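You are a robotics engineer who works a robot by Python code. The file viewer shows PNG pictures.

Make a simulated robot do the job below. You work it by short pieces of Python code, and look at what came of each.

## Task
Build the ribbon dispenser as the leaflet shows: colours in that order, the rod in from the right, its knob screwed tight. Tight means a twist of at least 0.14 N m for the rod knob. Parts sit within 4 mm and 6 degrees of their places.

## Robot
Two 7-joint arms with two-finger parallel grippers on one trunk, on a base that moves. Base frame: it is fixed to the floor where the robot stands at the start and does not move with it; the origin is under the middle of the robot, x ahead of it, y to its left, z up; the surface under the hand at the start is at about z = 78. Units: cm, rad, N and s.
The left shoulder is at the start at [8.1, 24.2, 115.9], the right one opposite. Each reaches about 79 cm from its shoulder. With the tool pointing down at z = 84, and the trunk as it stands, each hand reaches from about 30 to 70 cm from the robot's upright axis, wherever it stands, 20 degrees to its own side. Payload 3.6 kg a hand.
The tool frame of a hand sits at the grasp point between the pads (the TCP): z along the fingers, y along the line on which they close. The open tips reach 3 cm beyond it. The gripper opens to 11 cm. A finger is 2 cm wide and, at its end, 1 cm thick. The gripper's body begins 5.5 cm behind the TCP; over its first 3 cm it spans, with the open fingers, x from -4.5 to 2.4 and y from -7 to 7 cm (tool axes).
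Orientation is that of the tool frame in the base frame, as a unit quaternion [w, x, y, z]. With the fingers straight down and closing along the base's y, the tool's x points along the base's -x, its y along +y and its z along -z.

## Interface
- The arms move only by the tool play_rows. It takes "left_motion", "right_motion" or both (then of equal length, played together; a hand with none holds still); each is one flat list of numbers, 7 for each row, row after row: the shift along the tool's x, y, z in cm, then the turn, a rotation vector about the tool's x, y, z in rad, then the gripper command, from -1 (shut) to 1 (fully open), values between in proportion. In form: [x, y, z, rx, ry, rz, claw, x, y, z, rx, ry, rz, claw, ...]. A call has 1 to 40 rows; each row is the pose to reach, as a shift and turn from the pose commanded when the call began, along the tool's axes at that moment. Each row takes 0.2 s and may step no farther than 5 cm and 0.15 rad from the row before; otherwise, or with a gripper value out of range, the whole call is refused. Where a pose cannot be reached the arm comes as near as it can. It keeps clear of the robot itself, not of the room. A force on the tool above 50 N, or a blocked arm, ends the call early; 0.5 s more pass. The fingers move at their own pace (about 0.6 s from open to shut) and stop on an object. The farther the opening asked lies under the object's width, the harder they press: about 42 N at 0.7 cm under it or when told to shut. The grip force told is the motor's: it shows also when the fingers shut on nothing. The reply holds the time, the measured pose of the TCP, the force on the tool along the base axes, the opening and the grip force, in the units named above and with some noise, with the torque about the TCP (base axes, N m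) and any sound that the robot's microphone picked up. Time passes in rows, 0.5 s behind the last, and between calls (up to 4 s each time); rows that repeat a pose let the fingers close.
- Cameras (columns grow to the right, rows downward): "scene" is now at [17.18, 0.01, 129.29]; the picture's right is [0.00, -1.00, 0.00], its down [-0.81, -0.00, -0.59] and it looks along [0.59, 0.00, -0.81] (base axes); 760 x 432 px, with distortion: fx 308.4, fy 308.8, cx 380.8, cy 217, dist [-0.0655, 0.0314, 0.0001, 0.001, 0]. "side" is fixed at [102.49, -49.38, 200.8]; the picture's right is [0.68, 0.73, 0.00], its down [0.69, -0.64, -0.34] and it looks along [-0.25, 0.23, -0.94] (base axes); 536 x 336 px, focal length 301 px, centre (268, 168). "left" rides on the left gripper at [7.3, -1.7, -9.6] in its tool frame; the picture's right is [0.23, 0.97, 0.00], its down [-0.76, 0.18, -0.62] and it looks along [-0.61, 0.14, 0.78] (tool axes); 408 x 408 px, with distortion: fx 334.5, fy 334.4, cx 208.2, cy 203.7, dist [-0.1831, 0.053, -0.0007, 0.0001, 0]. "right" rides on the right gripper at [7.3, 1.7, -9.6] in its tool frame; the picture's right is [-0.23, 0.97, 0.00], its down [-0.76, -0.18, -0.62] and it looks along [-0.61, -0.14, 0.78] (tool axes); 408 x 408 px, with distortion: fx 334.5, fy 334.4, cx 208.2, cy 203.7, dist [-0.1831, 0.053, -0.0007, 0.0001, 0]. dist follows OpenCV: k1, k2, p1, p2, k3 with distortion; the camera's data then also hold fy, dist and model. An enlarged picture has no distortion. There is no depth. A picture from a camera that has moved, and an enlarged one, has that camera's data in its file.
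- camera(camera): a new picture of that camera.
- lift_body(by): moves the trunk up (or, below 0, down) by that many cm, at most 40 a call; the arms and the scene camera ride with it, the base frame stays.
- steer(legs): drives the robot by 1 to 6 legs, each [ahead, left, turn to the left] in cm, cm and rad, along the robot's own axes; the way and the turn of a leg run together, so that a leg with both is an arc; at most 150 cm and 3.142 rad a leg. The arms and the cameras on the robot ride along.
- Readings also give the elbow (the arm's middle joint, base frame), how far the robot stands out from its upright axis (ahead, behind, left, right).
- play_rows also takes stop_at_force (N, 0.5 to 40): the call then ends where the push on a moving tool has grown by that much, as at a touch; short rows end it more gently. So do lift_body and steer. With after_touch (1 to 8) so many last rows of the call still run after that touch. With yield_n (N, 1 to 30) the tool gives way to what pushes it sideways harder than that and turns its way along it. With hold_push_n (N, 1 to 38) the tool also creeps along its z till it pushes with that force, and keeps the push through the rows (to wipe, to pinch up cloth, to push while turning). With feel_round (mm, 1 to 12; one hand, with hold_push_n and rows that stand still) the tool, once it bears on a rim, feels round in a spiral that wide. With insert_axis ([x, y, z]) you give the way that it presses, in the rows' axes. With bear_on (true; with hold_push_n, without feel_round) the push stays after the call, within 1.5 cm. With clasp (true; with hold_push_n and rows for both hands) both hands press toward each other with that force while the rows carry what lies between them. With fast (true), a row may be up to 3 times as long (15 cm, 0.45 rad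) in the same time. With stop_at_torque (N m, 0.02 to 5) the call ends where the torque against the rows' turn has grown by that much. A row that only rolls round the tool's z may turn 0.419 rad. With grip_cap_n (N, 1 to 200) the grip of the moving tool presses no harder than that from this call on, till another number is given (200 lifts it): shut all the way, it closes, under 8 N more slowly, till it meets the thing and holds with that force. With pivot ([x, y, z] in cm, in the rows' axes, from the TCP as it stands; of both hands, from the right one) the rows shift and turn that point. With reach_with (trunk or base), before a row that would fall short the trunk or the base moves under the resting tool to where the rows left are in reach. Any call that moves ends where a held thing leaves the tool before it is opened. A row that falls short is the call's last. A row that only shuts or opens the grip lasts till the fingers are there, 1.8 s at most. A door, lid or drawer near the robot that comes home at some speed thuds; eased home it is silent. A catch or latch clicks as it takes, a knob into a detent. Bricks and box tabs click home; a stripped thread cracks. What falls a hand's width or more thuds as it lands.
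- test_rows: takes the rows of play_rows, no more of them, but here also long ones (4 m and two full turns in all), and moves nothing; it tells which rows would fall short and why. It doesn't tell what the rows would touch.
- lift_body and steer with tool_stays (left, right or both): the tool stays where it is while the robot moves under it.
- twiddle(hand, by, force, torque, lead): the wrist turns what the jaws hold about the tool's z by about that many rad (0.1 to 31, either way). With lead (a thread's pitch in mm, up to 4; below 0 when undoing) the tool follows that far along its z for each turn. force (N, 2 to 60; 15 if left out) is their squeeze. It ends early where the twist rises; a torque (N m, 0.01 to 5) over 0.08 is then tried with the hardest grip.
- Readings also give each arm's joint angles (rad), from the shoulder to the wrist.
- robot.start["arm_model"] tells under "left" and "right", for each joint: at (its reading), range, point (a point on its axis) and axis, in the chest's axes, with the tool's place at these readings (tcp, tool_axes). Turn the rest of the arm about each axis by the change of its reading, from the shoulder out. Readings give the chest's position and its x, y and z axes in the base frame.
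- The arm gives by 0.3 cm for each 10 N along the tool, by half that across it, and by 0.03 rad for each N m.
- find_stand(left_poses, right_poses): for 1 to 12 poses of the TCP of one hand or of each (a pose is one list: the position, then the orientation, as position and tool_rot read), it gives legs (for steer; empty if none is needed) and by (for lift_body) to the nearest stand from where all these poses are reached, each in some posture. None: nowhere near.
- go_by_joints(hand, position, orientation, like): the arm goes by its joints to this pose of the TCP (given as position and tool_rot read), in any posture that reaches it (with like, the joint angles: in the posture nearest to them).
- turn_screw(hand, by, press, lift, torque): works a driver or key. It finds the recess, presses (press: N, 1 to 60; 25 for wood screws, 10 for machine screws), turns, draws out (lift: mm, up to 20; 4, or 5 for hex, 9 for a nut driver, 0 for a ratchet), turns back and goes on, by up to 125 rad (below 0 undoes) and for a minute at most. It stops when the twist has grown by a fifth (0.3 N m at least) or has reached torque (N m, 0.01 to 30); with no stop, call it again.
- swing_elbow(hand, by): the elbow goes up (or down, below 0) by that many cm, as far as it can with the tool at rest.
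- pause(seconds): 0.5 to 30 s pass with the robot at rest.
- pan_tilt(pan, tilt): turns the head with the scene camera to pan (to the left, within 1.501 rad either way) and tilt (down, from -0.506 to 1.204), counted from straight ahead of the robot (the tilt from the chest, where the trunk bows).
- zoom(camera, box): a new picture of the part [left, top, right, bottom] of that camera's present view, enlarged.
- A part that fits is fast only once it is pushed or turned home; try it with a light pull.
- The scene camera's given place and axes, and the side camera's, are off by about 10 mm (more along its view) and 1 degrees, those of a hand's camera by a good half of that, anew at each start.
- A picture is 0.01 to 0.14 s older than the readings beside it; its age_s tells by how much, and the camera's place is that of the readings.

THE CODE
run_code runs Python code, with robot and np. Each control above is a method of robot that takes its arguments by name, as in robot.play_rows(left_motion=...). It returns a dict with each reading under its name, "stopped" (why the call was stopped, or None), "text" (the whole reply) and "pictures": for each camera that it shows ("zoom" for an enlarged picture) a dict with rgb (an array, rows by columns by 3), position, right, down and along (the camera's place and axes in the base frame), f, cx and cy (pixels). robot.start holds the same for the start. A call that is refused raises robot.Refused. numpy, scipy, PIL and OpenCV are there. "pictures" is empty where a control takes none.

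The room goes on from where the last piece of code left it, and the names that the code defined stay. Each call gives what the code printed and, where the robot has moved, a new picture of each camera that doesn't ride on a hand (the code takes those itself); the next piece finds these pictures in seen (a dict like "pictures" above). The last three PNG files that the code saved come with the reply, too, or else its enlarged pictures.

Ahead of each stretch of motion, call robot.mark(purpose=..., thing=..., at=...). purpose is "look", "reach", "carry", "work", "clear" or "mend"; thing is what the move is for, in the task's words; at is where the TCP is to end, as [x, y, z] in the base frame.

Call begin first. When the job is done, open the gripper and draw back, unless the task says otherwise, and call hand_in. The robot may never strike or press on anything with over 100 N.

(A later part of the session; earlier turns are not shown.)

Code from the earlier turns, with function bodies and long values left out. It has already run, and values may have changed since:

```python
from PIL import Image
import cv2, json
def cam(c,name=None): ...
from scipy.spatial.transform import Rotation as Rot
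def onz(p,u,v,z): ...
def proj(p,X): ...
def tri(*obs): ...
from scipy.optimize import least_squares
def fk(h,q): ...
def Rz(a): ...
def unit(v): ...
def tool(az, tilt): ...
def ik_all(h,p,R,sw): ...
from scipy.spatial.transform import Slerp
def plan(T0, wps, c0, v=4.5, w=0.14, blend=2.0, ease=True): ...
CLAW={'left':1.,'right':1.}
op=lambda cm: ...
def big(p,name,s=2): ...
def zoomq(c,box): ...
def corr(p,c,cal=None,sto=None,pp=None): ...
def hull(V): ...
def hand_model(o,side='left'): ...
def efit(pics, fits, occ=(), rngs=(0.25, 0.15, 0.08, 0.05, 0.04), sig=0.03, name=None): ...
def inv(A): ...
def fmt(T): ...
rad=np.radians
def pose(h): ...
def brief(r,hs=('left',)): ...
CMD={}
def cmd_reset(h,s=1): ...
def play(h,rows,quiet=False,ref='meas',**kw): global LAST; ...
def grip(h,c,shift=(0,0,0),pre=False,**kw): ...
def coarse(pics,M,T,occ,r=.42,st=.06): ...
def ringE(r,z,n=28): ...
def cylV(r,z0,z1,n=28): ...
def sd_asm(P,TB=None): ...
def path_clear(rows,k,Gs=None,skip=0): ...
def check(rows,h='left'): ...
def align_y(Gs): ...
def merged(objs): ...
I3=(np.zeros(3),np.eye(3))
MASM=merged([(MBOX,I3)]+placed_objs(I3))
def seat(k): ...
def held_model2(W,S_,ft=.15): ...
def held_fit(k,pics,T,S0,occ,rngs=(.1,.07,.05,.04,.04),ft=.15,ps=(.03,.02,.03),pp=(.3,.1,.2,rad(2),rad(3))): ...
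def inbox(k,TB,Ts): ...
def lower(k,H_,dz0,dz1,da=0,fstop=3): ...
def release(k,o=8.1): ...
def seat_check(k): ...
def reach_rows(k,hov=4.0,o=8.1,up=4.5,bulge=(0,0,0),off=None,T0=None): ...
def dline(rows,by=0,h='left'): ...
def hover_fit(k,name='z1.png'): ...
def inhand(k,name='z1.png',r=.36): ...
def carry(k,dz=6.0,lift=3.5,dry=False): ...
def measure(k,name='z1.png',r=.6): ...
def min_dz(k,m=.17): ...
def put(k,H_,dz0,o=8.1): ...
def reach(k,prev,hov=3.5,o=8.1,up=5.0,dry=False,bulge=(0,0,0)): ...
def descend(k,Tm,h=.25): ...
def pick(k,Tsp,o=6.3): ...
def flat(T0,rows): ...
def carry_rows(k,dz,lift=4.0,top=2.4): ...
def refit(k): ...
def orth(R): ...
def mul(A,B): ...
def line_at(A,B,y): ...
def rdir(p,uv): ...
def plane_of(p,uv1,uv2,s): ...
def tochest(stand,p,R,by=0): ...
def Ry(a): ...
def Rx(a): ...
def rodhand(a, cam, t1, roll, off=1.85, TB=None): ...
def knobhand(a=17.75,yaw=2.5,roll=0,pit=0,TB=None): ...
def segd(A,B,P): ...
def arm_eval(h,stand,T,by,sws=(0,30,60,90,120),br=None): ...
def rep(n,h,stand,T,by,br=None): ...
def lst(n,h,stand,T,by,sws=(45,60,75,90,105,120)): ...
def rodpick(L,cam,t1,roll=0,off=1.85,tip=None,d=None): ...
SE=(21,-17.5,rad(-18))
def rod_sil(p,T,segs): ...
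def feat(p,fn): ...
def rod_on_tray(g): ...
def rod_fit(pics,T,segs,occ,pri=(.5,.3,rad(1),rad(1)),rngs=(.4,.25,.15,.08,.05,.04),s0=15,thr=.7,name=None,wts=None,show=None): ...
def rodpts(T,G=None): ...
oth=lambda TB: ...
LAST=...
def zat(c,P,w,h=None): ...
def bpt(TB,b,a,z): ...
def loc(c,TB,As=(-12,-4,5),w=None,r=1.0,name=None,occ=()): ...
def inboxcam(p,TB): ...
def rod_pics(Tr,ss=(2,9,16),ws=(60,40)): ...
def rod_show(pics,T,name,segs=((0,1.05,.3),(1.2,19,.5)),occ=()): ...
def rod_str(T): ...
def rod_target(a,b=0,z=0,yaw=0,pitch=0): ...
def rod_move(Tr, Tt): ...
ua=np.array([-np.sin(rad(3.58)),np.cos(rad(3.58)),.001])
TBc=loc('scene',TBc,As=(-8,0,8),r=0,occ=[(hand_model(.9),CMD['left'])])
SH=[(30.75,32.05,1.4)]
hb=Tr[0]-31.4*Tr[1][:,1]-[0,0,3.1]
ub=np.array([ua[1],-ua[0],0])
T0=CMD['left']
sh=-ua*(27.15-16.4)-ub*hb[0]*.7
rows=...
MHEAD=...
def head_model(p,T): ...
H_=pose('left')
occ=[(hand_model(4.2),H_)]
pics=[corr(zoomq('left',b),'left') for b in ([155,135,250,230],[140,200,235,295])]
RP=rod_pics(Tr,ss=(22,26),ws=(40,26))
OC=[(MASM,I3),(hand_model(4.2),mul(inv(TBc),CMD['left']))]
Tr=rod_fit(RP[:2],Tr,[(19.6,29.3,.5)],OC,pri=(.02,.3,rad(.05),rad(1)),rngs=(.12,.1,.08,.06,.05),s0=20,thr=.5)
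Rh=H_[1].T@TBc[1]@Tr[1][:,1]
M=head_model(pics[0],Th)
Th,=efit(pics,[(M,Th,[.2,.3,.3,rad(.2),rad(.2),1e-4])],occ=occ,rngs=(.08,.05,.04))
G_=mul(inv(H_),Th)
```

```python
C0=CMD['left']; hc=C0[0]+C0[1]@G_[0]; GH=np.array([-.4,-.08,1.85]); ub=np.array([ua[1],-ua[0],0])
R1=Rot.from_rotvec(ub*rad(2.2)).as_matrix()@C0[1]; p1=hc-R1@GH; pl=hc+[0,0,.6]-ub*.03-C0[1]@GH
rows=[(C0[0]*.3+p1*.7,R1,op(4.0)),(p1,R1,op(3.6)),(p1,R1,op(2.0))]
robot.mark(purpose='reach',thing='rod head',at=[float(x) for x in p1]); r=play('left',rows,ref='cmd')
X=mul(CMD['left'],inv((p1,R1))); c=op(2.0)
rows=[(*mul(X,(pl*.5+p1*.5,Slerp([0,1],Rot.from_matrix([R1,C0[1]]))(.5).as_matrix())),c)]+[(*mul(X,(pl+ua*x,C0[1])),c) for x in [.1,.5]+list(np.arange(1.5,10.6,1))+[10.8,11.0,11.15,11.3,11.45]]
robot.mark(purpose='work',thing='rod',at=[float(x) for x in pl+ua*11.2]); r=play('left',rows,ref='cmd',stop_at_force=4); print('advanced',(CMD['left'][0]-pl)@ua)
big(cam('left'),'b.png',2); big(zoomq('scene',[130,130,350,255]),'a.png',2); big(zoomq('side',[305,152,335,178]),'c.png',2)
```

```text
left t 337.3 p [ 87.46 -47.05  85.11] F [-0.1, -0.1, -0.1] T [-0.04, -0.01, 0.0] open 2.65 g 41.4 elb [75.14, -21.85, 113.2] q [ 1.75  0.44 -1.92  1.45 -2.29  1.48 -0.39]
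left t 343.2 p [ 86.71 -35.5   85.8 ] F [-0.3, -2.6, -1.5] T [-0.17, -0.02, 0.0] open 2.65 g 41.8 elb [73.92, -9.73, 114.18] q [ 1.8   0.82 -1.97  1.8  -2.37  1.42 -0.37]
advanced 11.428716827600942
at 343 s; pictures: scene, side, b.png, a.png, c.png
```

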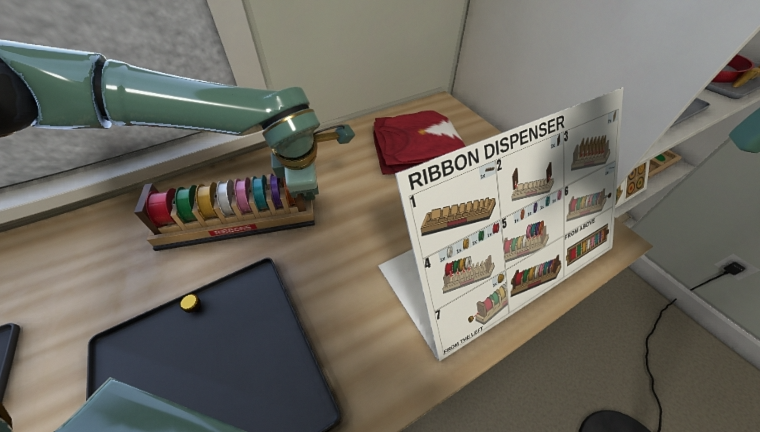

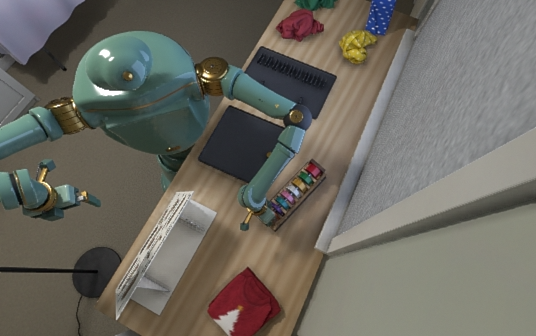

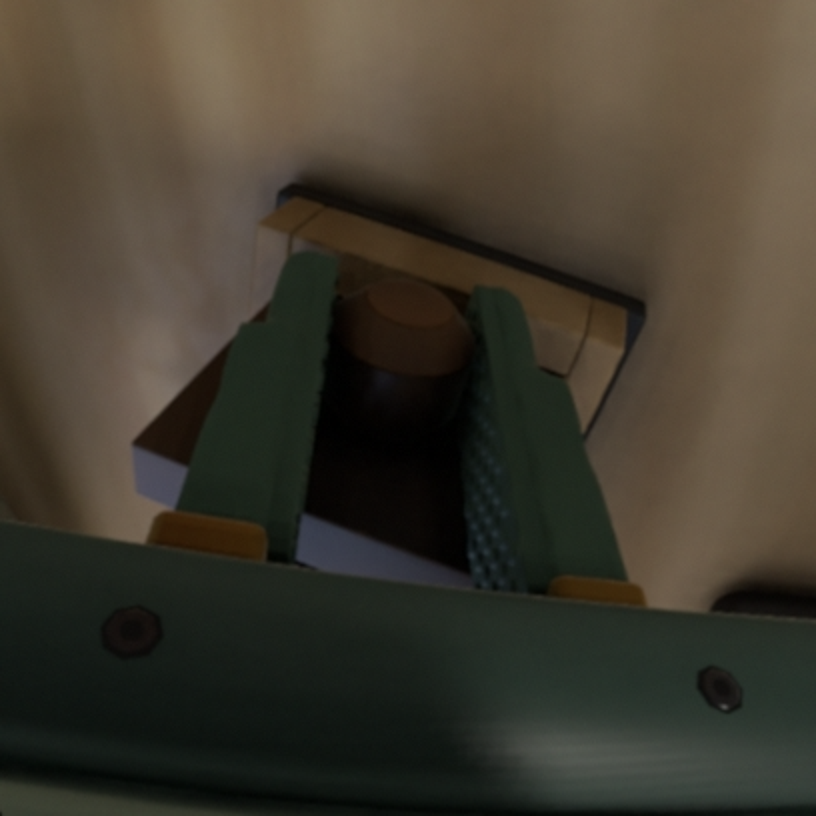

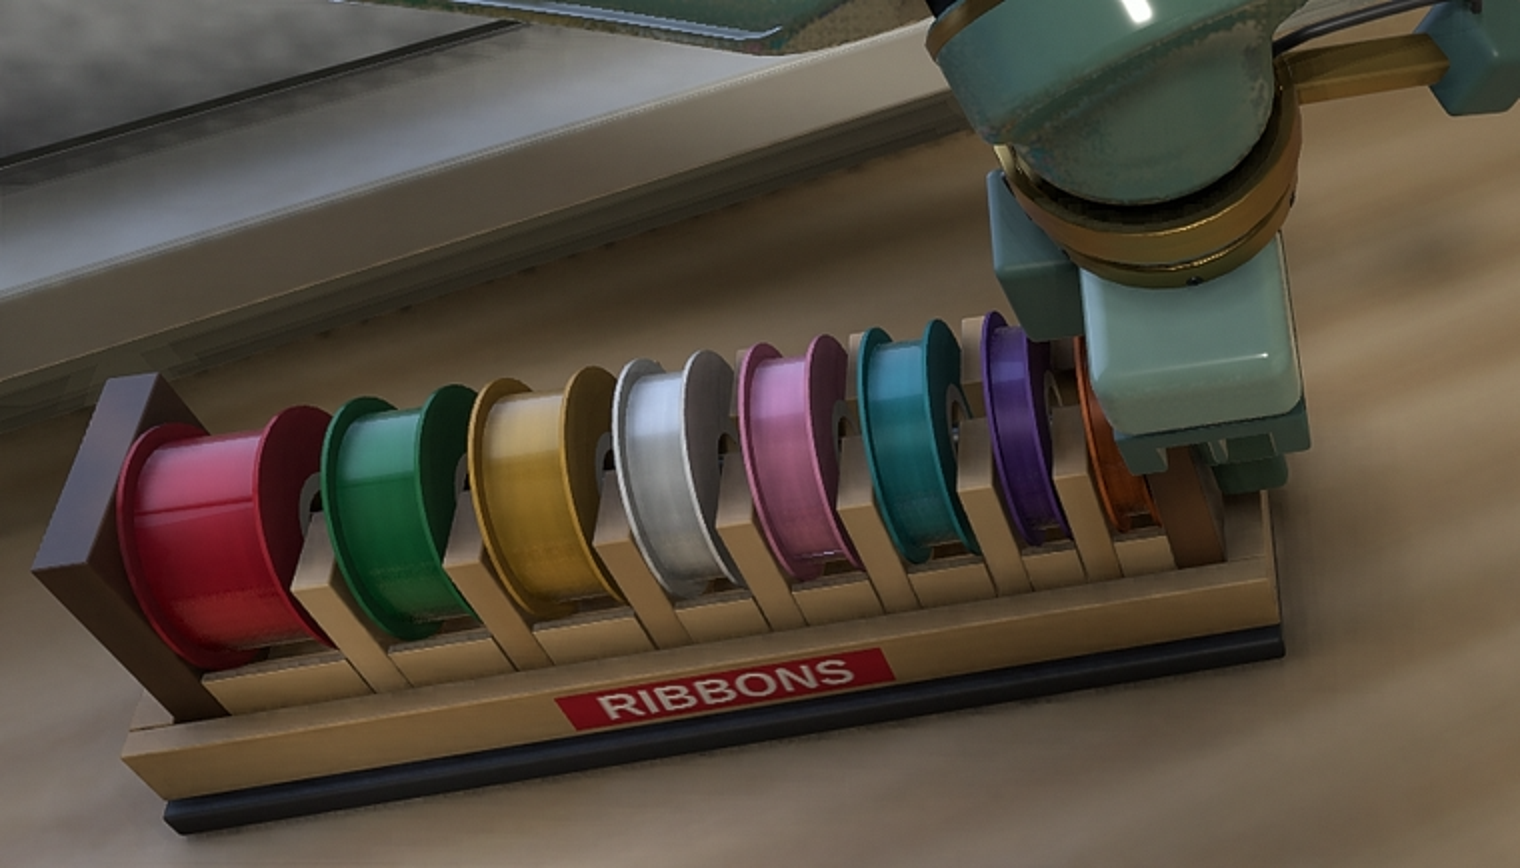

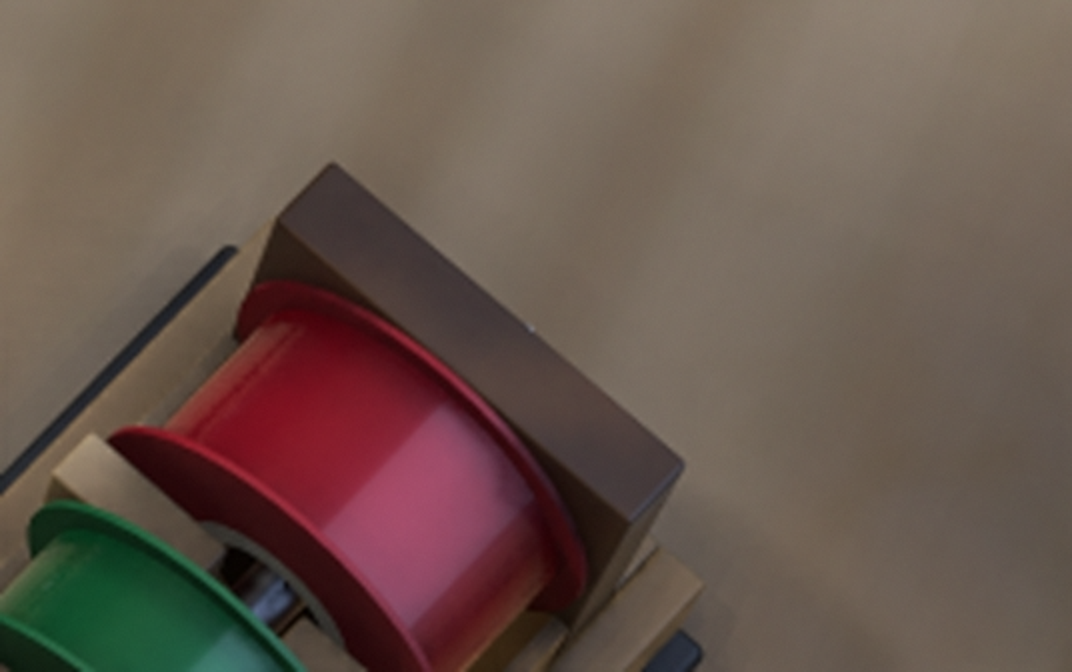

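```python
def armworld(h,r=None,q=None):
    r=r or LAST; c=np.array(r['chest position']); M=np.array(r['chest axes']).T; p,R,pts,axs=fk(h,r[h+'_joint angles'] if q is None else q); return c+M@p,M@R,pts@M.T+c,axs@M.T
p_,R_,pts,axs=armworld('left'); H_=pose('left'); print(np.round(p_-H_[0],2),np.round(np.degrees(np.arccos([axs[4]@axs[5],axs[5]@axs[6]])),1)); Wc=H_[0]-19*H_[1][:,2]; u=axs[5]
def circ(c,u,r_,n=48): a=unit(np.cross(u,[.3,.2,1])); b=np.cross(u,a); t=np.linspace(0,2*np.pi,n); return c+r_*(np.outer(np.cos(t),a)+np.outer(np.sin(t),b))
ims=[]
for c,w in (('scene',150),('side',62)):
    p=zat(c,Wc,w); k=840/p['rgb'].shape[1]; im=cv2.resize((255*(p['rgb']/255.)**.7).astype(np.uint8),None,fx=k,fy=k,interpolation=cv2.INTER_CUBIC)
    for off,col in ((0,(255,0,0)),(2.2,(0,255,255)),(-2.2,(255,255,0))):
        for uu,vv in (proj(p,circ(Wc+u*off,u,4.0))+.5)*k: cv2.circle(im,(int(uu),int(vv)),1,col,-1)
    ims.append(im)
hh=max(i.shape[0] for i in ims); Image.fromarray(np.hstack([np.pad(i,((0,hh-i.shape[0]),(0,0),(0,0))) for i in ims])).save('a.png'); print('u.z',u@H_[1][:,2])
nS=np.array([.927,.375,0])
for sw in (45,60,75,90,105,120):
    pc,Rc,c,M=tochest(SE,*knobhand(19.1,3),-1.5)
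    for q,m_,E,W,d in ik_all('left',pc,Rc,rad(sw)):
        if m_>.05:
            ax=fk('left',q)[3]@M.T; uu=ax[5]*np.sign(ax[5]@ax[6])*np.sign(ax[6]@knobhand()[1][:,2]); print(sw,np.round(q,2),'m%.2f'%m_,'W',np.round(c+M@W,1),'n.W %.2f'%((c+M@W)@nS),'u',np.round(uu,2),'u.n %.2f'%(uu@nS))
TBc=loc('scene',TBc,As=(-6,2,10),r=0,occ=[(hand_model(2.7),CMD['left'])])
```

```text
[ 0.04 -0.12  0.04] [60. 60.]
u.z -0.4995218150392972
45 [ 1.34  0.86 -2.16  0.8  -1.94 -1.7   1.26] m0.41 W [83.1 18.  83.9] n.W 83.78 u [-0.2  -0.53 -0.82] u.n -0.39
45 [ 1.34  0.86 -2.16  0.8   0.17  1.7  -2.92] m0.09 W [83.1 18.  83.9] n.W 83.78 u [ 0.9  -0.4   0.19] u.n 0.68
60 [ 1.2   0.9  -1.81  0.8  -2.22 -1.63  1.32] m0.64 W [83.1 18.  83.9] n.W 83.78 u [-0.16 -0.52 -0.84] u.n -0.34
60 [ 1.2   0.9  -1.81  0.8  -0.06  1.63 -2.79] m0.21 W [83.1 18.  83.9] n.W 83.78 u [ 0.87 -0.4   0.29] u.n 0.65
75 [ 1.05  0.9  -1.44  0.8  -2.5  -1.59  1.41] m0.36 W [83.1 18.  83.9] n.W 83.78 u [-0.08 -0.51 -0.85] u.n -0.27
75 [ 1.05  0.9  -1.44  0.8  -0.3   1.59 -2.67] m0.33 W [83.1 18.  83.9] n.W 83.78 u [ 0.83 -0.41  0.39] u.n 0.61
90 [ 0.9   0.87 -1.08  0.8  -2.77 -1.58  1.51] m0.09 W [83.1 18.  83.9] n.W 83.78 u [ 0.01 -0.5  -0.86] u.n -0.18
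90 [ 0.9   0.87 -1.08  0.8  -0.57  1.58 -2.56] m0.44 W [83.1 18.  83.9] n.W 83.78 u [ 0.78 -0.41  0.47] u.n 0.57
105 [ 0.78  0.81 -0.75  0.8  -0.84  1.61 -2.47] m0.53 W [83.1 18.  83.9] n.W 83.78 u [ 0.73 -0.42  0.54] u.n 0.52
120 [ 0.7   0.73 -0.45  0.8  -1.13  1.68 -2.4 ] m0.60 W [83.1 18.  83.9] n.W 83.78 u [ 0.69 -0.42  0.58] u.n 0.48
 fit 0 n 2410 med 0.015 shift [-0.02 -0.01  0.02] rot [-0.01  0.01 -0.03]
scene [ 86.25 -19.92  80.98] rot [0.21 0.42 3.56]
at 343 s; pictures: a.png
```

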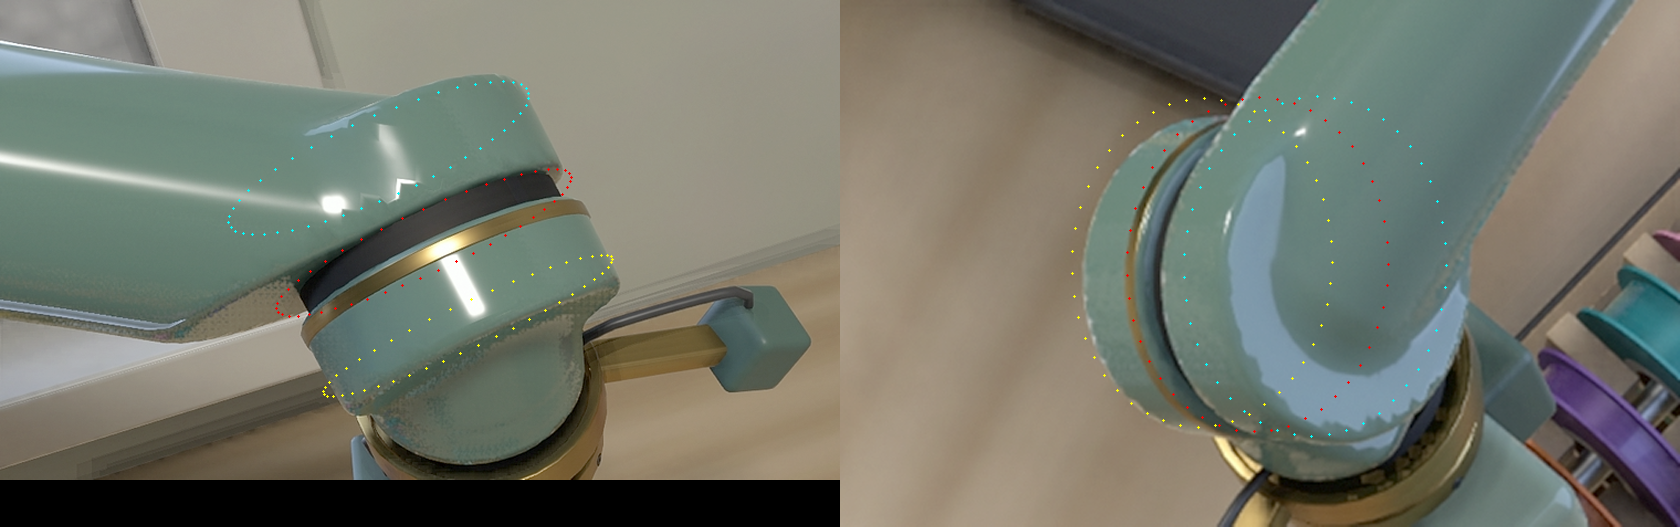

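```python
KN=np.array([67.5,-14.9,78.25])+[-.35,0,.1]
T0=CMD['left']; ph=KN+[0,0,3.15+3.2]; Rk=tool(22,0); sl=Slerp([0,1],Rot.from_matrix([T0[1],Rk]))
p1=T0[0]-T0[1][:,2]*5.5-ua*.5; wps=[(p1,T0[1],op(4.2))]
for s,z in ((.35,93.2),(.7,90.5)): wps.append((np.array([*(p1[:2]+(ph[:2]-p1[:2])*s),z]),sl(s).as_matrix(),op(4.2)))
wps.append((ph+[0,0,.8],Rk,op(4.2)))
rows=[(T0[0],T0[1],op(4.2))]+plan(T0,wps,op(4.2),v=4,w=.145,blend=3)+[(ph+[0,0,z],Rk,op(4.2)) for z in (.3,.07,0)]
print(path_clear(rows,'orange')); print(dline(rows))
if check(rows):
    robot.mark(purpose='clear',thing='rod',at=[float(x) for x in p1]); play('left',rows[:1],ref='cmd')
    robot.mark(purpose='reach',thing='rod knob',at=[float(x) for x in KN+[0,0,3.15]])
    r=play('left',rows[1:],ref='cmd'); big(cam('left'),'b.png',2); big(zoomq('scene',[250,140,350,220]),'a.png',2)
```

```text
asm-0.5 asm0.2 asm0.6 asm1.9 asm2.6 asm3.6 asm4.6 asm5.3 asm5.9 asm6.6 asm7.7 rim8.0 kno6.7 kno5.1 kno3.9 kno2.9 kno2.6 kno2.1 kno1.9 kno1.8
42 41 39 38 36 35 34 32 31 30 29 28 27 27 26 26 26 26 26 26
20 every row is in reach
left t 343.7 p [ 86.59 -35.43  85.66] F [-0.2, -0.3, -0.2] T [0.01, 0.0, 0.02] open 4.15 g 0.1 elb [74.12, -9.58, 114.07] q [ 1.8   0.82 -1.97  1.8  -2.37  1.42 -0.37]
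left t 347.9 p [ 67.09 -14.99  84.86] F [0.6, -0.3, 1.1] T [0.0, 0.0, -0.02] open 4.15 g 0.0 elb [56.22, 10.16, 113.41] q [ 1.65  1.69 -1.94  2.46 -2.39  1.51  1.2 ]
at 348 s; pictures: scene, side, b.png, a.png
```

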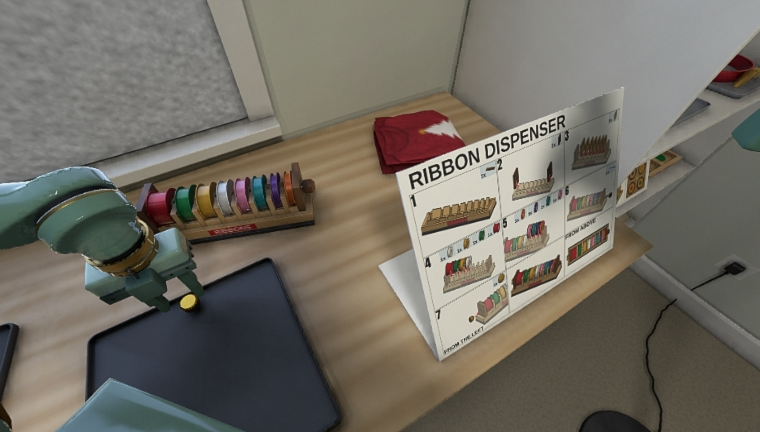

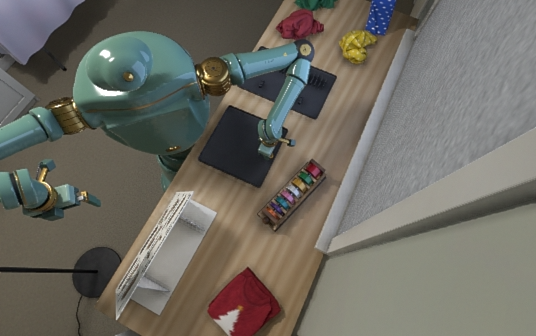

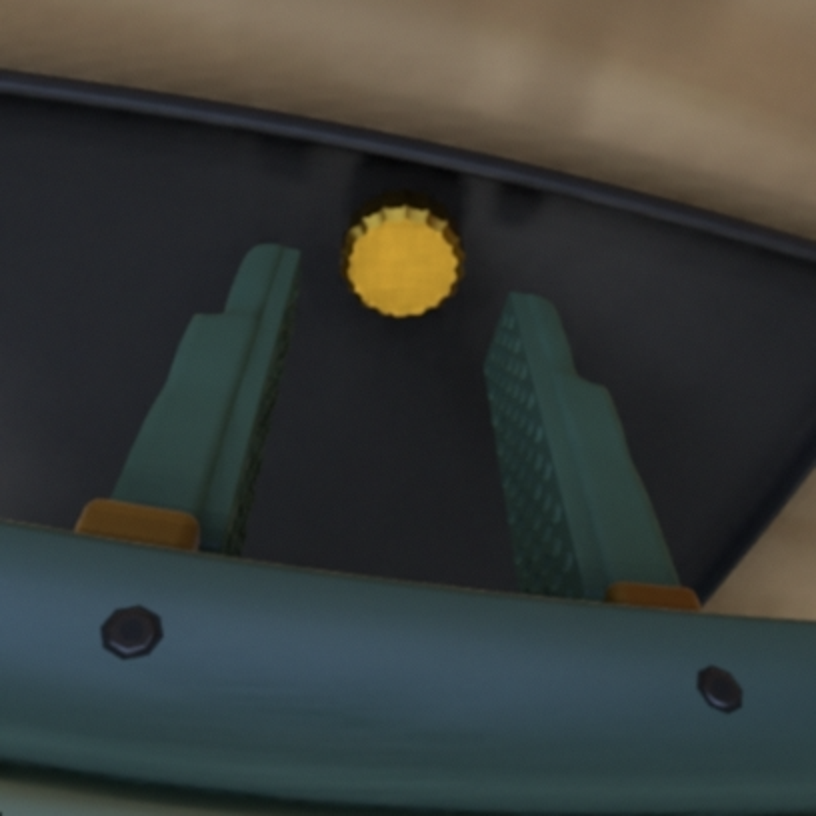

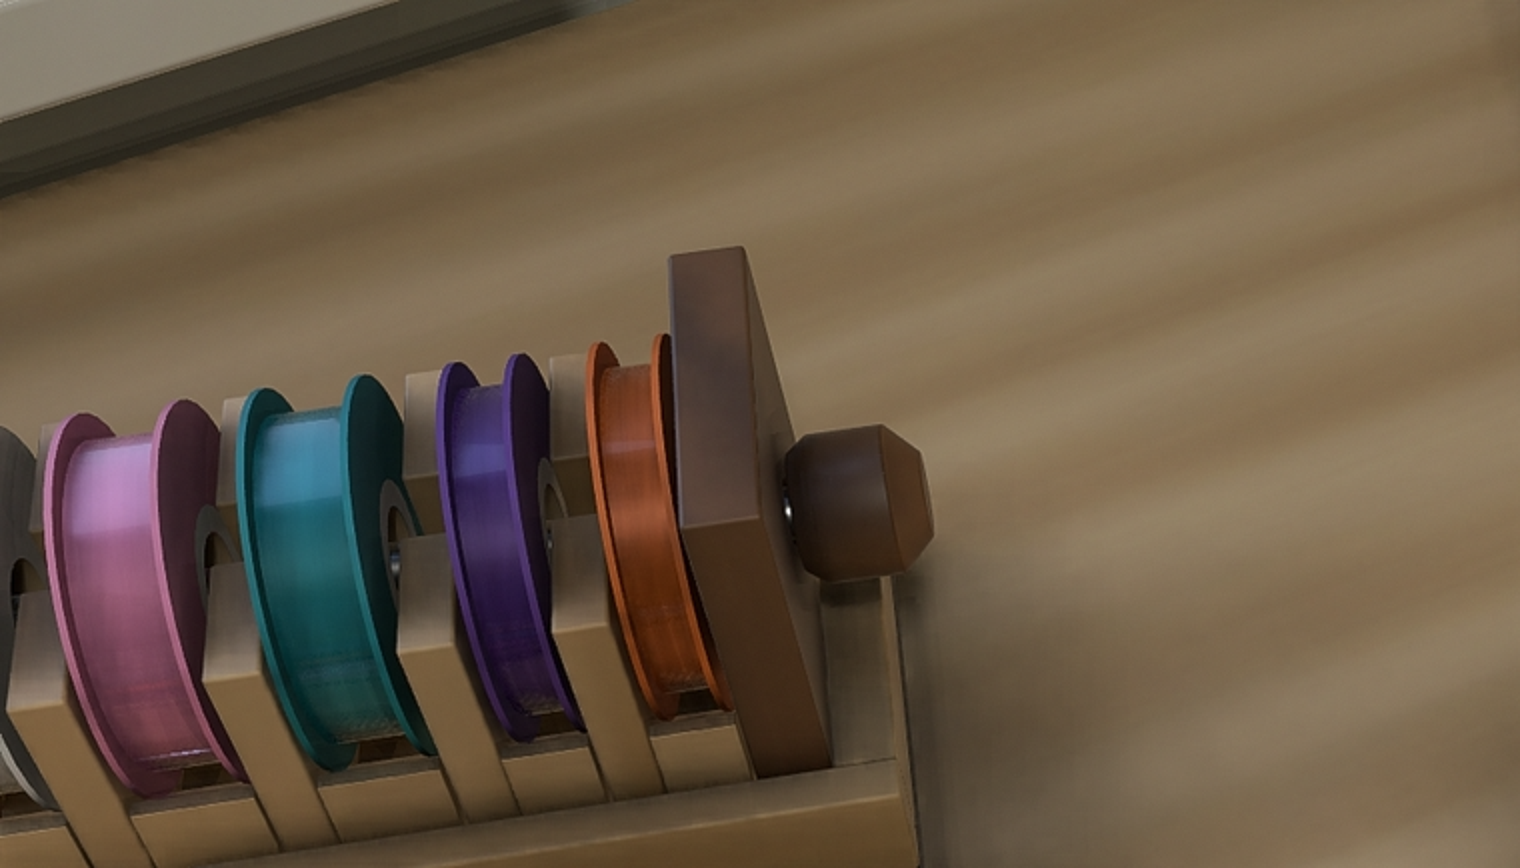

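```python
H_=pose('left'); pk=corr(zoomq('left',[160,88,240,168]),'left'); pc_=zat('scene',KN+[0,0,1.2],40)
def top_circle(p,z,name=None):
    g=cv2.GaussianBlur(p['rgb'].astype(np.float32),(0,0),1); L=g[...,0]+g[...,1]-2*g[...,2]; m=(L>.62*np.percentile(L,99)).astype(np.uint8)
    n,lab,stt,cen=cv2.connectedComponentsWithStats(m); j=1+np.argmax(stt[1:,4]); cn=max(cv2.findContours((lab==j).astype(np.uint8),cv2.RETR_EXTERNAL,cv2.CHAIN_APPROX_NONE)[0],key=len)[:,0].astype(float)
    P=np.array([onz(p,u,v,z) for u,v in cn[::3]]); s=least_squares(lambda x:np.hypot(*(P[:,:2]-x[:2]).T)-x[2],[*P[:,:2].mean(0),1.3],loss='cauchy',f_scale=.04); return s.x
for z in (79.8,79.9,80.0): print(z,np.round(top_circle(pk,z),3),np.round(top_circle(pc_,z),3))
big(pk,'a.png',2); big(pc_,'b.png',2); print(fmt(H_))
```

```text
79.8 [ 67.16 -14.84   1.22] [ 67.5  -14.78   1.21]
79.9 [ 67.2  -14.81   1.21] [ 67.45 -14.84   1.2 ]
80.0 [ 67.24 -14.78   1.2 ] [ 67.39 -14.9    1.2 ]
[ 67.09 -14.93  84.68] rot [-176.66  -34.08   -0.1 ]
at 348 s; pictures: a.png, b.png
```

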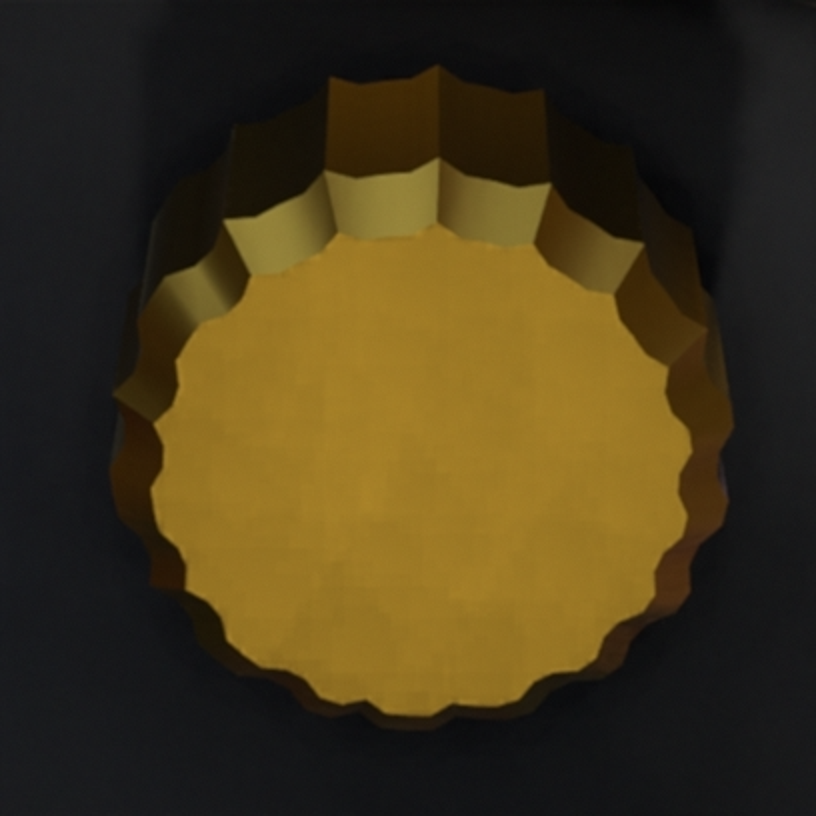

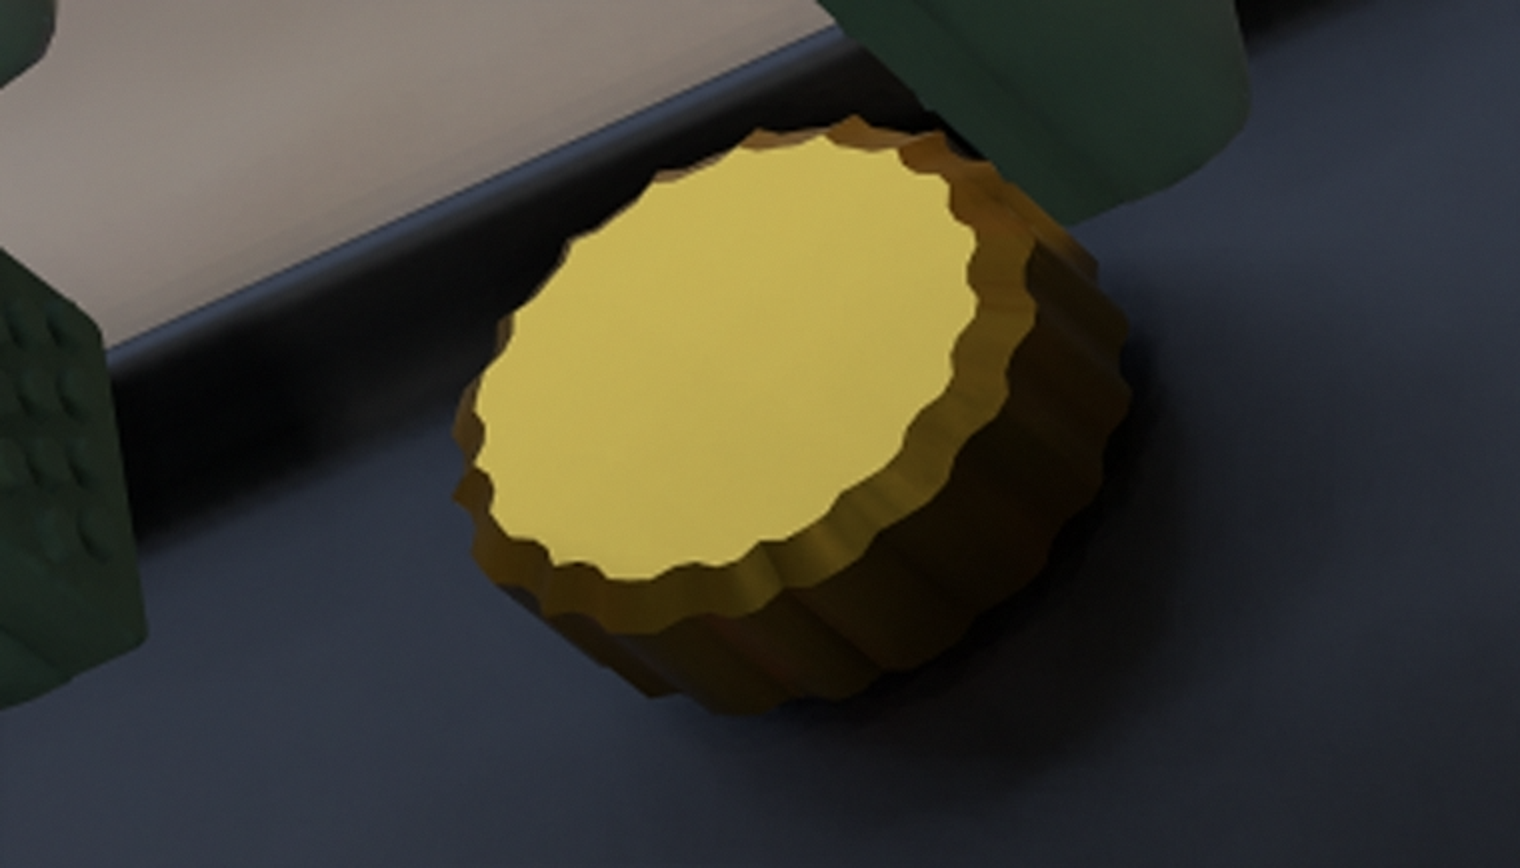

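```python
kc=top_circle(pk,79.92); X=mul(CMD['left'],inv(H_)); pe=np.array([kc[0],kc[1],81.5])-Rk@[0,-.08,0]; pe,Re=mul(X,(pe,Rk)); c=op(4.2); print(np.round(pe-CMD['left'][0],2))
H1=H_; C1_=CMD['left']
rows=[(pe+[0,0,z],Re,c) for z in (2.7,2.2,1.7,1.2,.7,.3,.08,0)]
r=play('left',rows,ref='cmd',stop_at_force=2.5)
H_=pose('left'); pk2=corr(zoomq('left',[155,125,255,225]),'left'); big(pk2,'a.png',2)
def inhandcam(p,H): return inboxcam(p,H)
dz=C1_[0][2]-CMD['left'][0][2]; print('went down',dz)
for zz in (1.3,1.45,1.6,1.75): 
    a=top_circle(inhandcam(pk2,H_),zz); b=top_circle(inhandcam(pk,H1),zz+dz); Db=mul(inv(CMD['left']),C1_); print(zz,np.round(a,3),np.round((Db[0]+Db[1]@[b[0],b[1],zz+dz]),3),round(b[2],3))
```

```text
[ 0.14  0.04 -3.18]
left t 349.8 p [ 67.32 -14.94  81.55] F [0.1, 0.4, -0.7] T [-0.03, -0.05, -0.01] open 4.15 g 0.0 elb [57.93, 9.46, 112.91] q [ 1.58  1.63 -2.    2.4  -2.43  1.39  1.29]
went down 3.195661209947275
1.3 [ 0.06 -0.15  1.1 ] [ 0.11 -0.13  1.3 ] 1.185
1.45 [-0.04 -0.13  1.12] [ 0.04 -0.11  1.45] 1.198
1.6 [-0.14 -0.11  1.14] [-0.04 -0.1   1.6 ] 1.211
1.75 [-0.24 -0.09  1.15] [-0.11 -0.08  1.75] 1.225
at 350 s; pictures: scene, side, a.png
```

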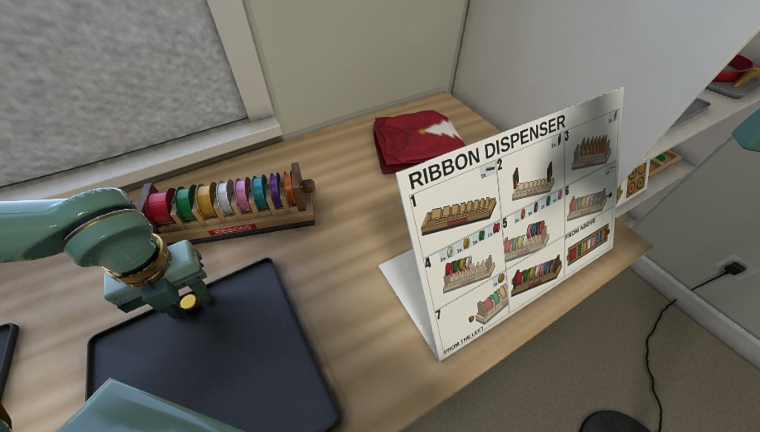

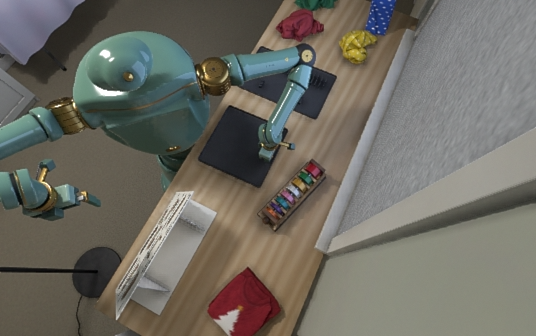

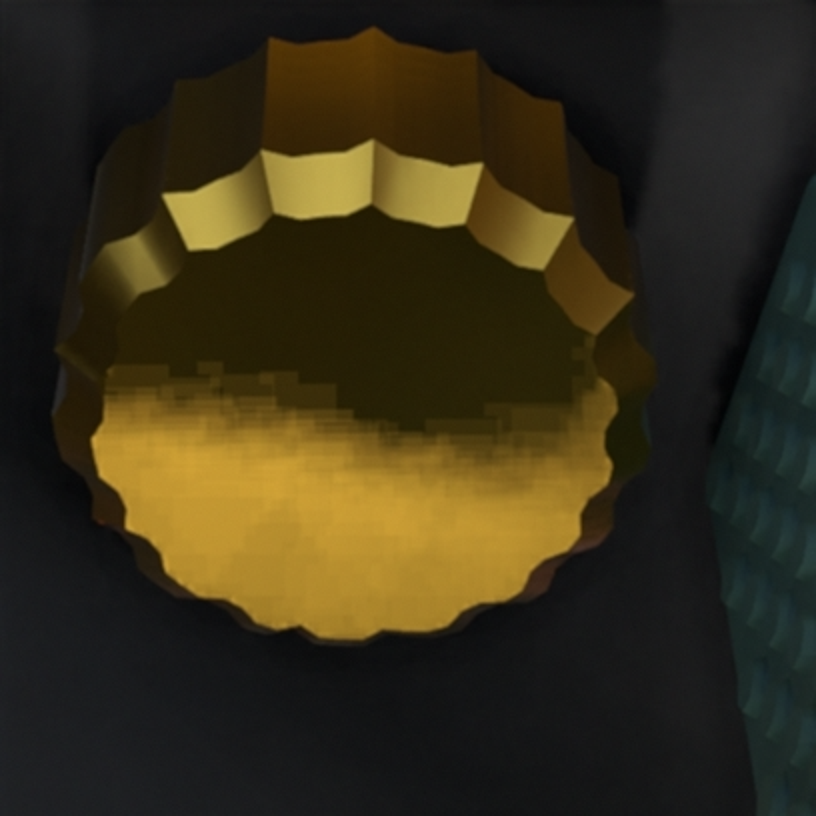

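```python
pA=inboxcam(inboxcam(pk,H1),mul(inv(C1_),CMD['left'])); pB_=inboxcam(pk2,H_)
prs=[((437,224),(373,203)),((439,157),(373,139)),((439,66),(374,27)),((338,232),(273,211)),((325,171),(261,150)),((331,77),(270,38)),((535,243),(467,222)),((551,183),(483,163)),((544,90),(477,51)),((410,716),(340,640)),((112,395),(55,350))]
for a,b in prs: X_,e=tri((pA,a[0]/2-.25,a[1]/2-.25),(pB_,b[0]/2-.25,b[1]/2-.25)); print(np.round(X_,2),e)
for zz in (1.3,1.45,1.6):
    P=np.array([onz(pB_,u/2-.25,v/2-.25,zz) for u,v in ((373,203),(273,211),(467,222),(186,248),(544,269),(596,333),(616,395),(612,470),(580,535),(527,587),(440,626),(340,640),(243,622),(172,588),(124,527),(91,442))])
    s=least_squares(lambda x:np.hypot(*(P[:,:2]-x[:2]).T)-x[2],[0,0,1.25]); print(zz,np.round(s.x,3),np.abs(s.fun).max().round(3))
```

```text
[ 1.12 -0.28  1.6 ] [0.01, 0.01]
[ 1.37 -0.33  1.71] [0.01, 0.01]
[ 1.34 -0.32  2.85] [0.01, 0.01]
[ 1.01 -0.7   1.56] [0.01, 0.01]
[ 1.18 -0.79  1.76] [0.01, 0.01]
[ 1.2  -0.79  2.79] [0.01, 0.01]
[1.15 0.14 1.55] [0.01, 0.01]
[1.36 0.16 1.71] [0.01, 0.01]
[1.36 0.16 2.77] [0.01, 0.01]
[-1.27  0.09  1.57] [0.03, 0.03]
[-0.06 -1.52  1.79] [0.01, 0.01]
1.3 [ 0.11 -0.16  1.19] 0.031
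1.45 [ 0.01 -0.14  1.21] 0.031
1.6 [-0.09 -0.12  1.23] 0.032
at 350 s; pictures: none, as the robot has not moved
```

```python
r=grip('left',op(2.45),shift=(-.05,-.04,0)); pk3=corr(zoomq('left',[155,125,255,225]),'left'); big(pk3,'a.png',2); H3=pose('left')
if 2.5<r['left_opening']<2.95:
    T0=CMD['left']; c=CLAW['left']; pe=T0[0]+[7.5,2.5,10]
    rows=[(T0[0]+[0,0,.3],T0[1],c),(T0[0]+[.1,0,1.2],T0[1],c)]; rows+=plan(rows[-1][:2],[(T0[0]+[1.5,.5,3.8],T0[1],c),(pe,T0[1],c)],c,v=3,blend=2)
    print(path_clear([(p,R,op(2.8)) for p,R,_ in rows],'orange')); print(dline(rows))
    if check(rows):
        robot.mark(purpose='carry',thing='rod knob',at=[float(x) for x in knobhand(19.1,3)[0]]); r=play('left',rows,ref='cmd')
        pk4=corr(zoomq('left',[155,125,255,225]),'left'); big(pk4,'b.png',2)
```

```text
left t 350.5 p [ 67.23 -14.93  81.57] F [0.9, -0.4, 2.0] T [0.0, 0.01, -0.02] open 2.74 g 16.4 elb [57.93, 9.46, 112.91] q [ 1.58  1.64 -2.    2.41 -2.43  1.39  1.3 ]
kno-0.2 kno-0.2 kno0.9 kno3.0 kno5.1 kno7.5 asm7.2 asm7.0
27 27 27 28 29 30 31 32
8 every row is in reach
left t 352.5 p [ 74.73 -12.41  91.48] F [0.4, -0.7, -0.6] T [0.01, 0.0, 0.0] open 2.74 g 16.7 elb [56.46, 9.99, 114.12] q [ 1.72  1.69 -1.67  2.24 -2.2   1.76  0.84]
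at 352 s; pictures: scene, side, a.png, b.png
```

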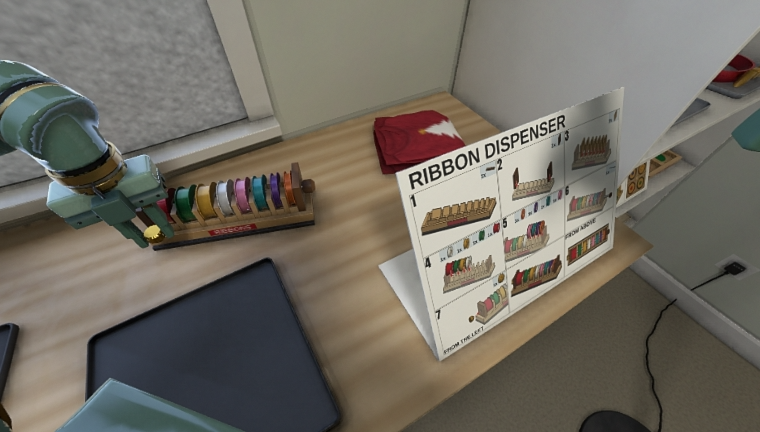

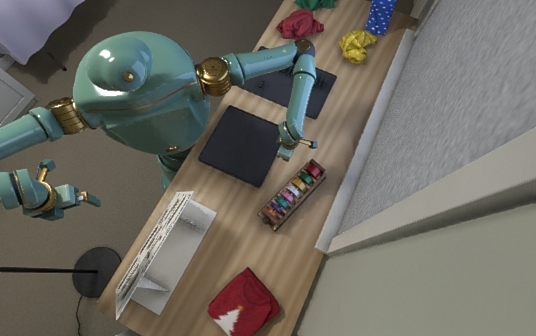

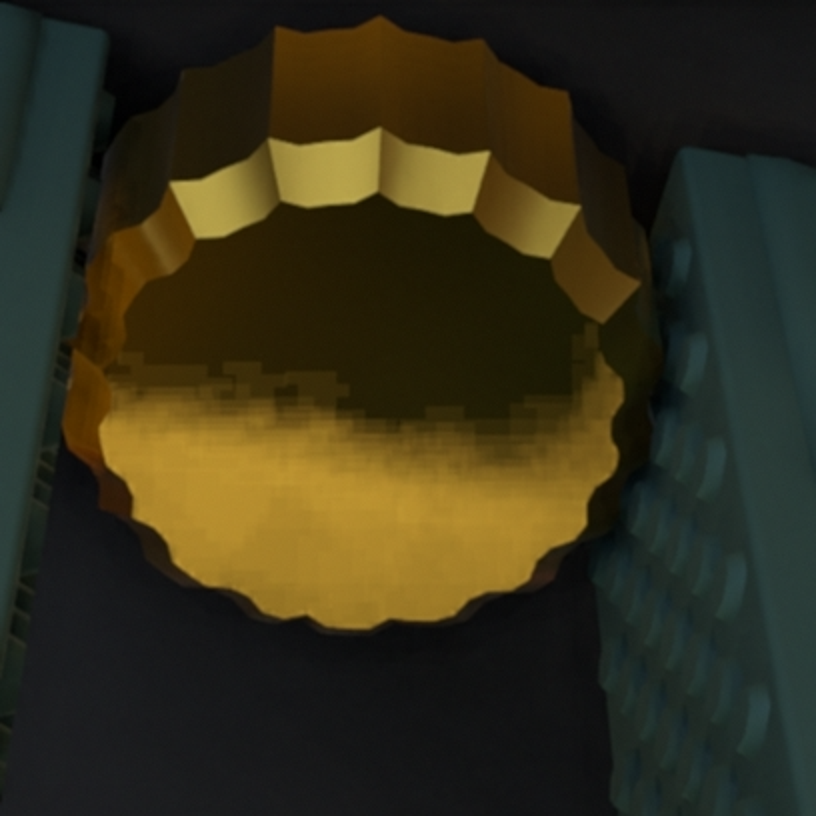

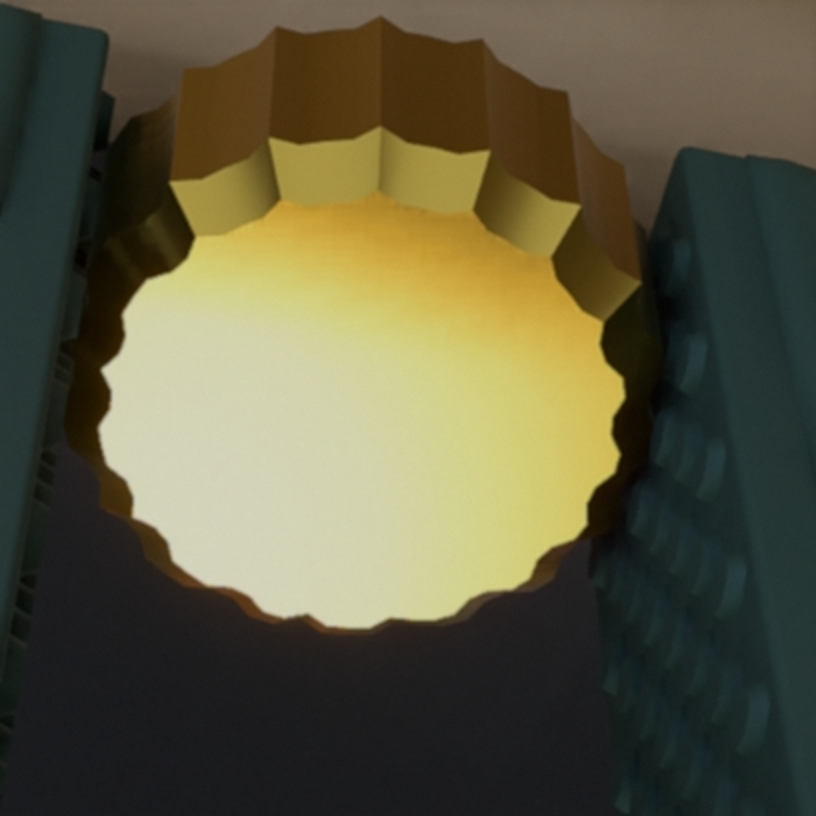

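```python
print(np.round(knobhand(19.1,3.3,0,1.5)[0]-19*knobhand(19.1,3.3,0,1.5)[1][:,2],2))
by=LAST['chest position'][2]-116.1; print(by); res=[]
for npv in (11.5,12.5):
  for y in np.arange(-22,-8,2.):
    x=(npv-.375*y)/.927
    for hd in range(-28,-8,3):
        S3=(x,y,rad(hd)); L_=arm_eval('left',S3,knobhand(19.1,3.3,0,1.5),by,sws=(60,),br=-1)
        R_=arm_eval('right',S3,rodhand(-16.6,-1,13,58),by,sws=(60,90,120),br=-1)
        if L_ and len(R_)==3: res.append((npv,round(x,1),y,hd,round(L_[0][2],1),round(L_[0][1],2),round(R_[0][2],1),round(min(r_[1] for r_ in R_),2),round(min(r_[3] for r_ in R_),1)))
for x in sorted([r_ for r_ in res if r_[4]<58.0 and r_[6]<57.5 and r_[7]>.2],key=lambda r_:-r_[8])[:14]: print([float(v) for v in x])
ps=corr(cam('scene'),'scene'); pS=corr(cam('side'),'side'); z1=corr(zoomq('scene',[375,155,425,190]),'scene'); z2=corr(zoomq('side',[165,180,205,205]),'side'); big(z1,'a.png',1); big(z2,'b.png',1)
```

```text
[83.01 17.96 84.47]
-1.4399999999999977
[12.5, 17.5, -10.0, -22.0, 57.6, 0.66, 57.3, 0.31, 8.6]
[12.5, 18.3, -12.0, -22.0, 57.3, 0.64, 56.7, 0.3, 7.7]
[11.5, 18.1, -14.0, -22.0, 57.9, 0.64, 57.1, 0.25, 7.6]
[12.5, 19.1, -14.0, -22.0, 57.0, 0.62, 56.1, 0.28, 6.8]
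[11.5, 18.9, -16.0, -22.0, 57.7, 0.62, 56.6, 0.23, 6.6]
[12.5, 20.0, -16.0, -22.0, 56.8, 0.6, 55.6, 0.26, 5.9]
[12.5, 19.1, -14.0, -19.0, 57.7, 0.64, 54.9, 0.37, 5.9]
[12.5, 20.8, -18.0, -22.0, 56.7, 0.58, 55.2, 0.23, 5.0]
[12.5, 20.0, -16.0, -19.0, 57.5, 0.62, 54.4, 0.35, 5.0]
[12.5, 20.8, -18.0, -19.0, 57.3, 0.6, 54.0, 0.32, 4.1]
[12.5, 21.6, -20.0, -19.0, 57.3, 0.59, 53.7, 0.28, 3.2]
[12.5, 22.4, -22.0, -19.0, 57.3, 0.58, 53.5, 0.24, 2.4]
[12.5, 21.6, -20.0, -16.0, 57.9, 0.61, 52.5, 0.36, 2.4]
[12.5, 22.4, -22.0, -16.0, 57.9, 0.6, 52.3, 0.32, 1.5]
at 352 s; pictures: a.png, b.png
```

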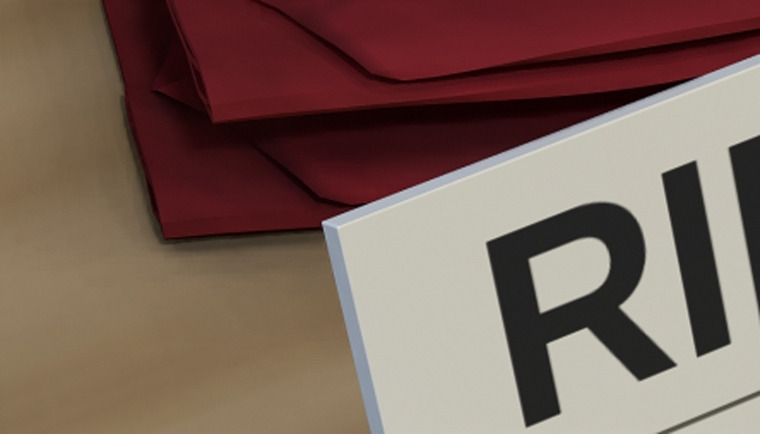

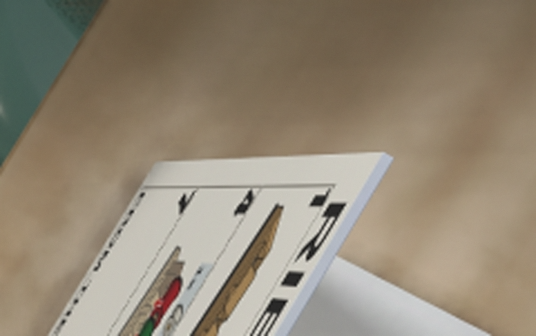

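```python
print('leaflet corner',tri((z1,323,222),(z2,392,157)))
x0,y0,h0=LAST['robot x, y, heading']; h0=np.arctan2(LAST['chest axes'][1][0]*-1,LAST['chest axes'][1][1]); SE=(19.1,-14.0,rad(-21)); th=SE[2]-h0
v=Rz(-(h0+th/2))@np.array([SE[0]-x0,SE[1]-y0,0]); print(np.degrees(h0),v,np.degrees(th))
robot.mark(purpose='carry',thing='rod knob',at=[float(x) for x in knobhand(19.1,3)[0]])
r=robot.steer(legs=[[float(v[0]),float(v[1]),float(th)]]); LAST=r; brief(r,('left','right')); print(r['robot x, y, heading'],r['chest position']); cmd_reset('left'); cmd_reset('right')
```

```text
leaflet corner (array([ 67.34, -48.7 , 103.97]), [0.07, 0.07])
-24.948012998732384 [-15.09  18.62   0.  ] 3.948012998732382
left t 354.7 p [66.18 13.88 91.48] F [-1.1, 0.7, -0.4] T [-0.01, -0.01, -0.04] open 2.74 g 17.1 elb [46.54, 34.92, 114.08] q [ 1.72  1.69 -1.67  2.24 -2.2   1.76  0.84]
right t 354.7 p [ 48.72 -51.19 117.92] F [0.2, 0.5, 0.1] T [0.01, -0.02, 0.01] open 11.0 g 0.0 elb [25.9, -66.7, 128.21] q [ 2.48  0.91 -1.7   1.92 -1.84  2.31 -2.93]
[19.06, -14.16, -0.364] [25.61, -16.47, 114.64]
at 355 s; pictures: scene, side
```

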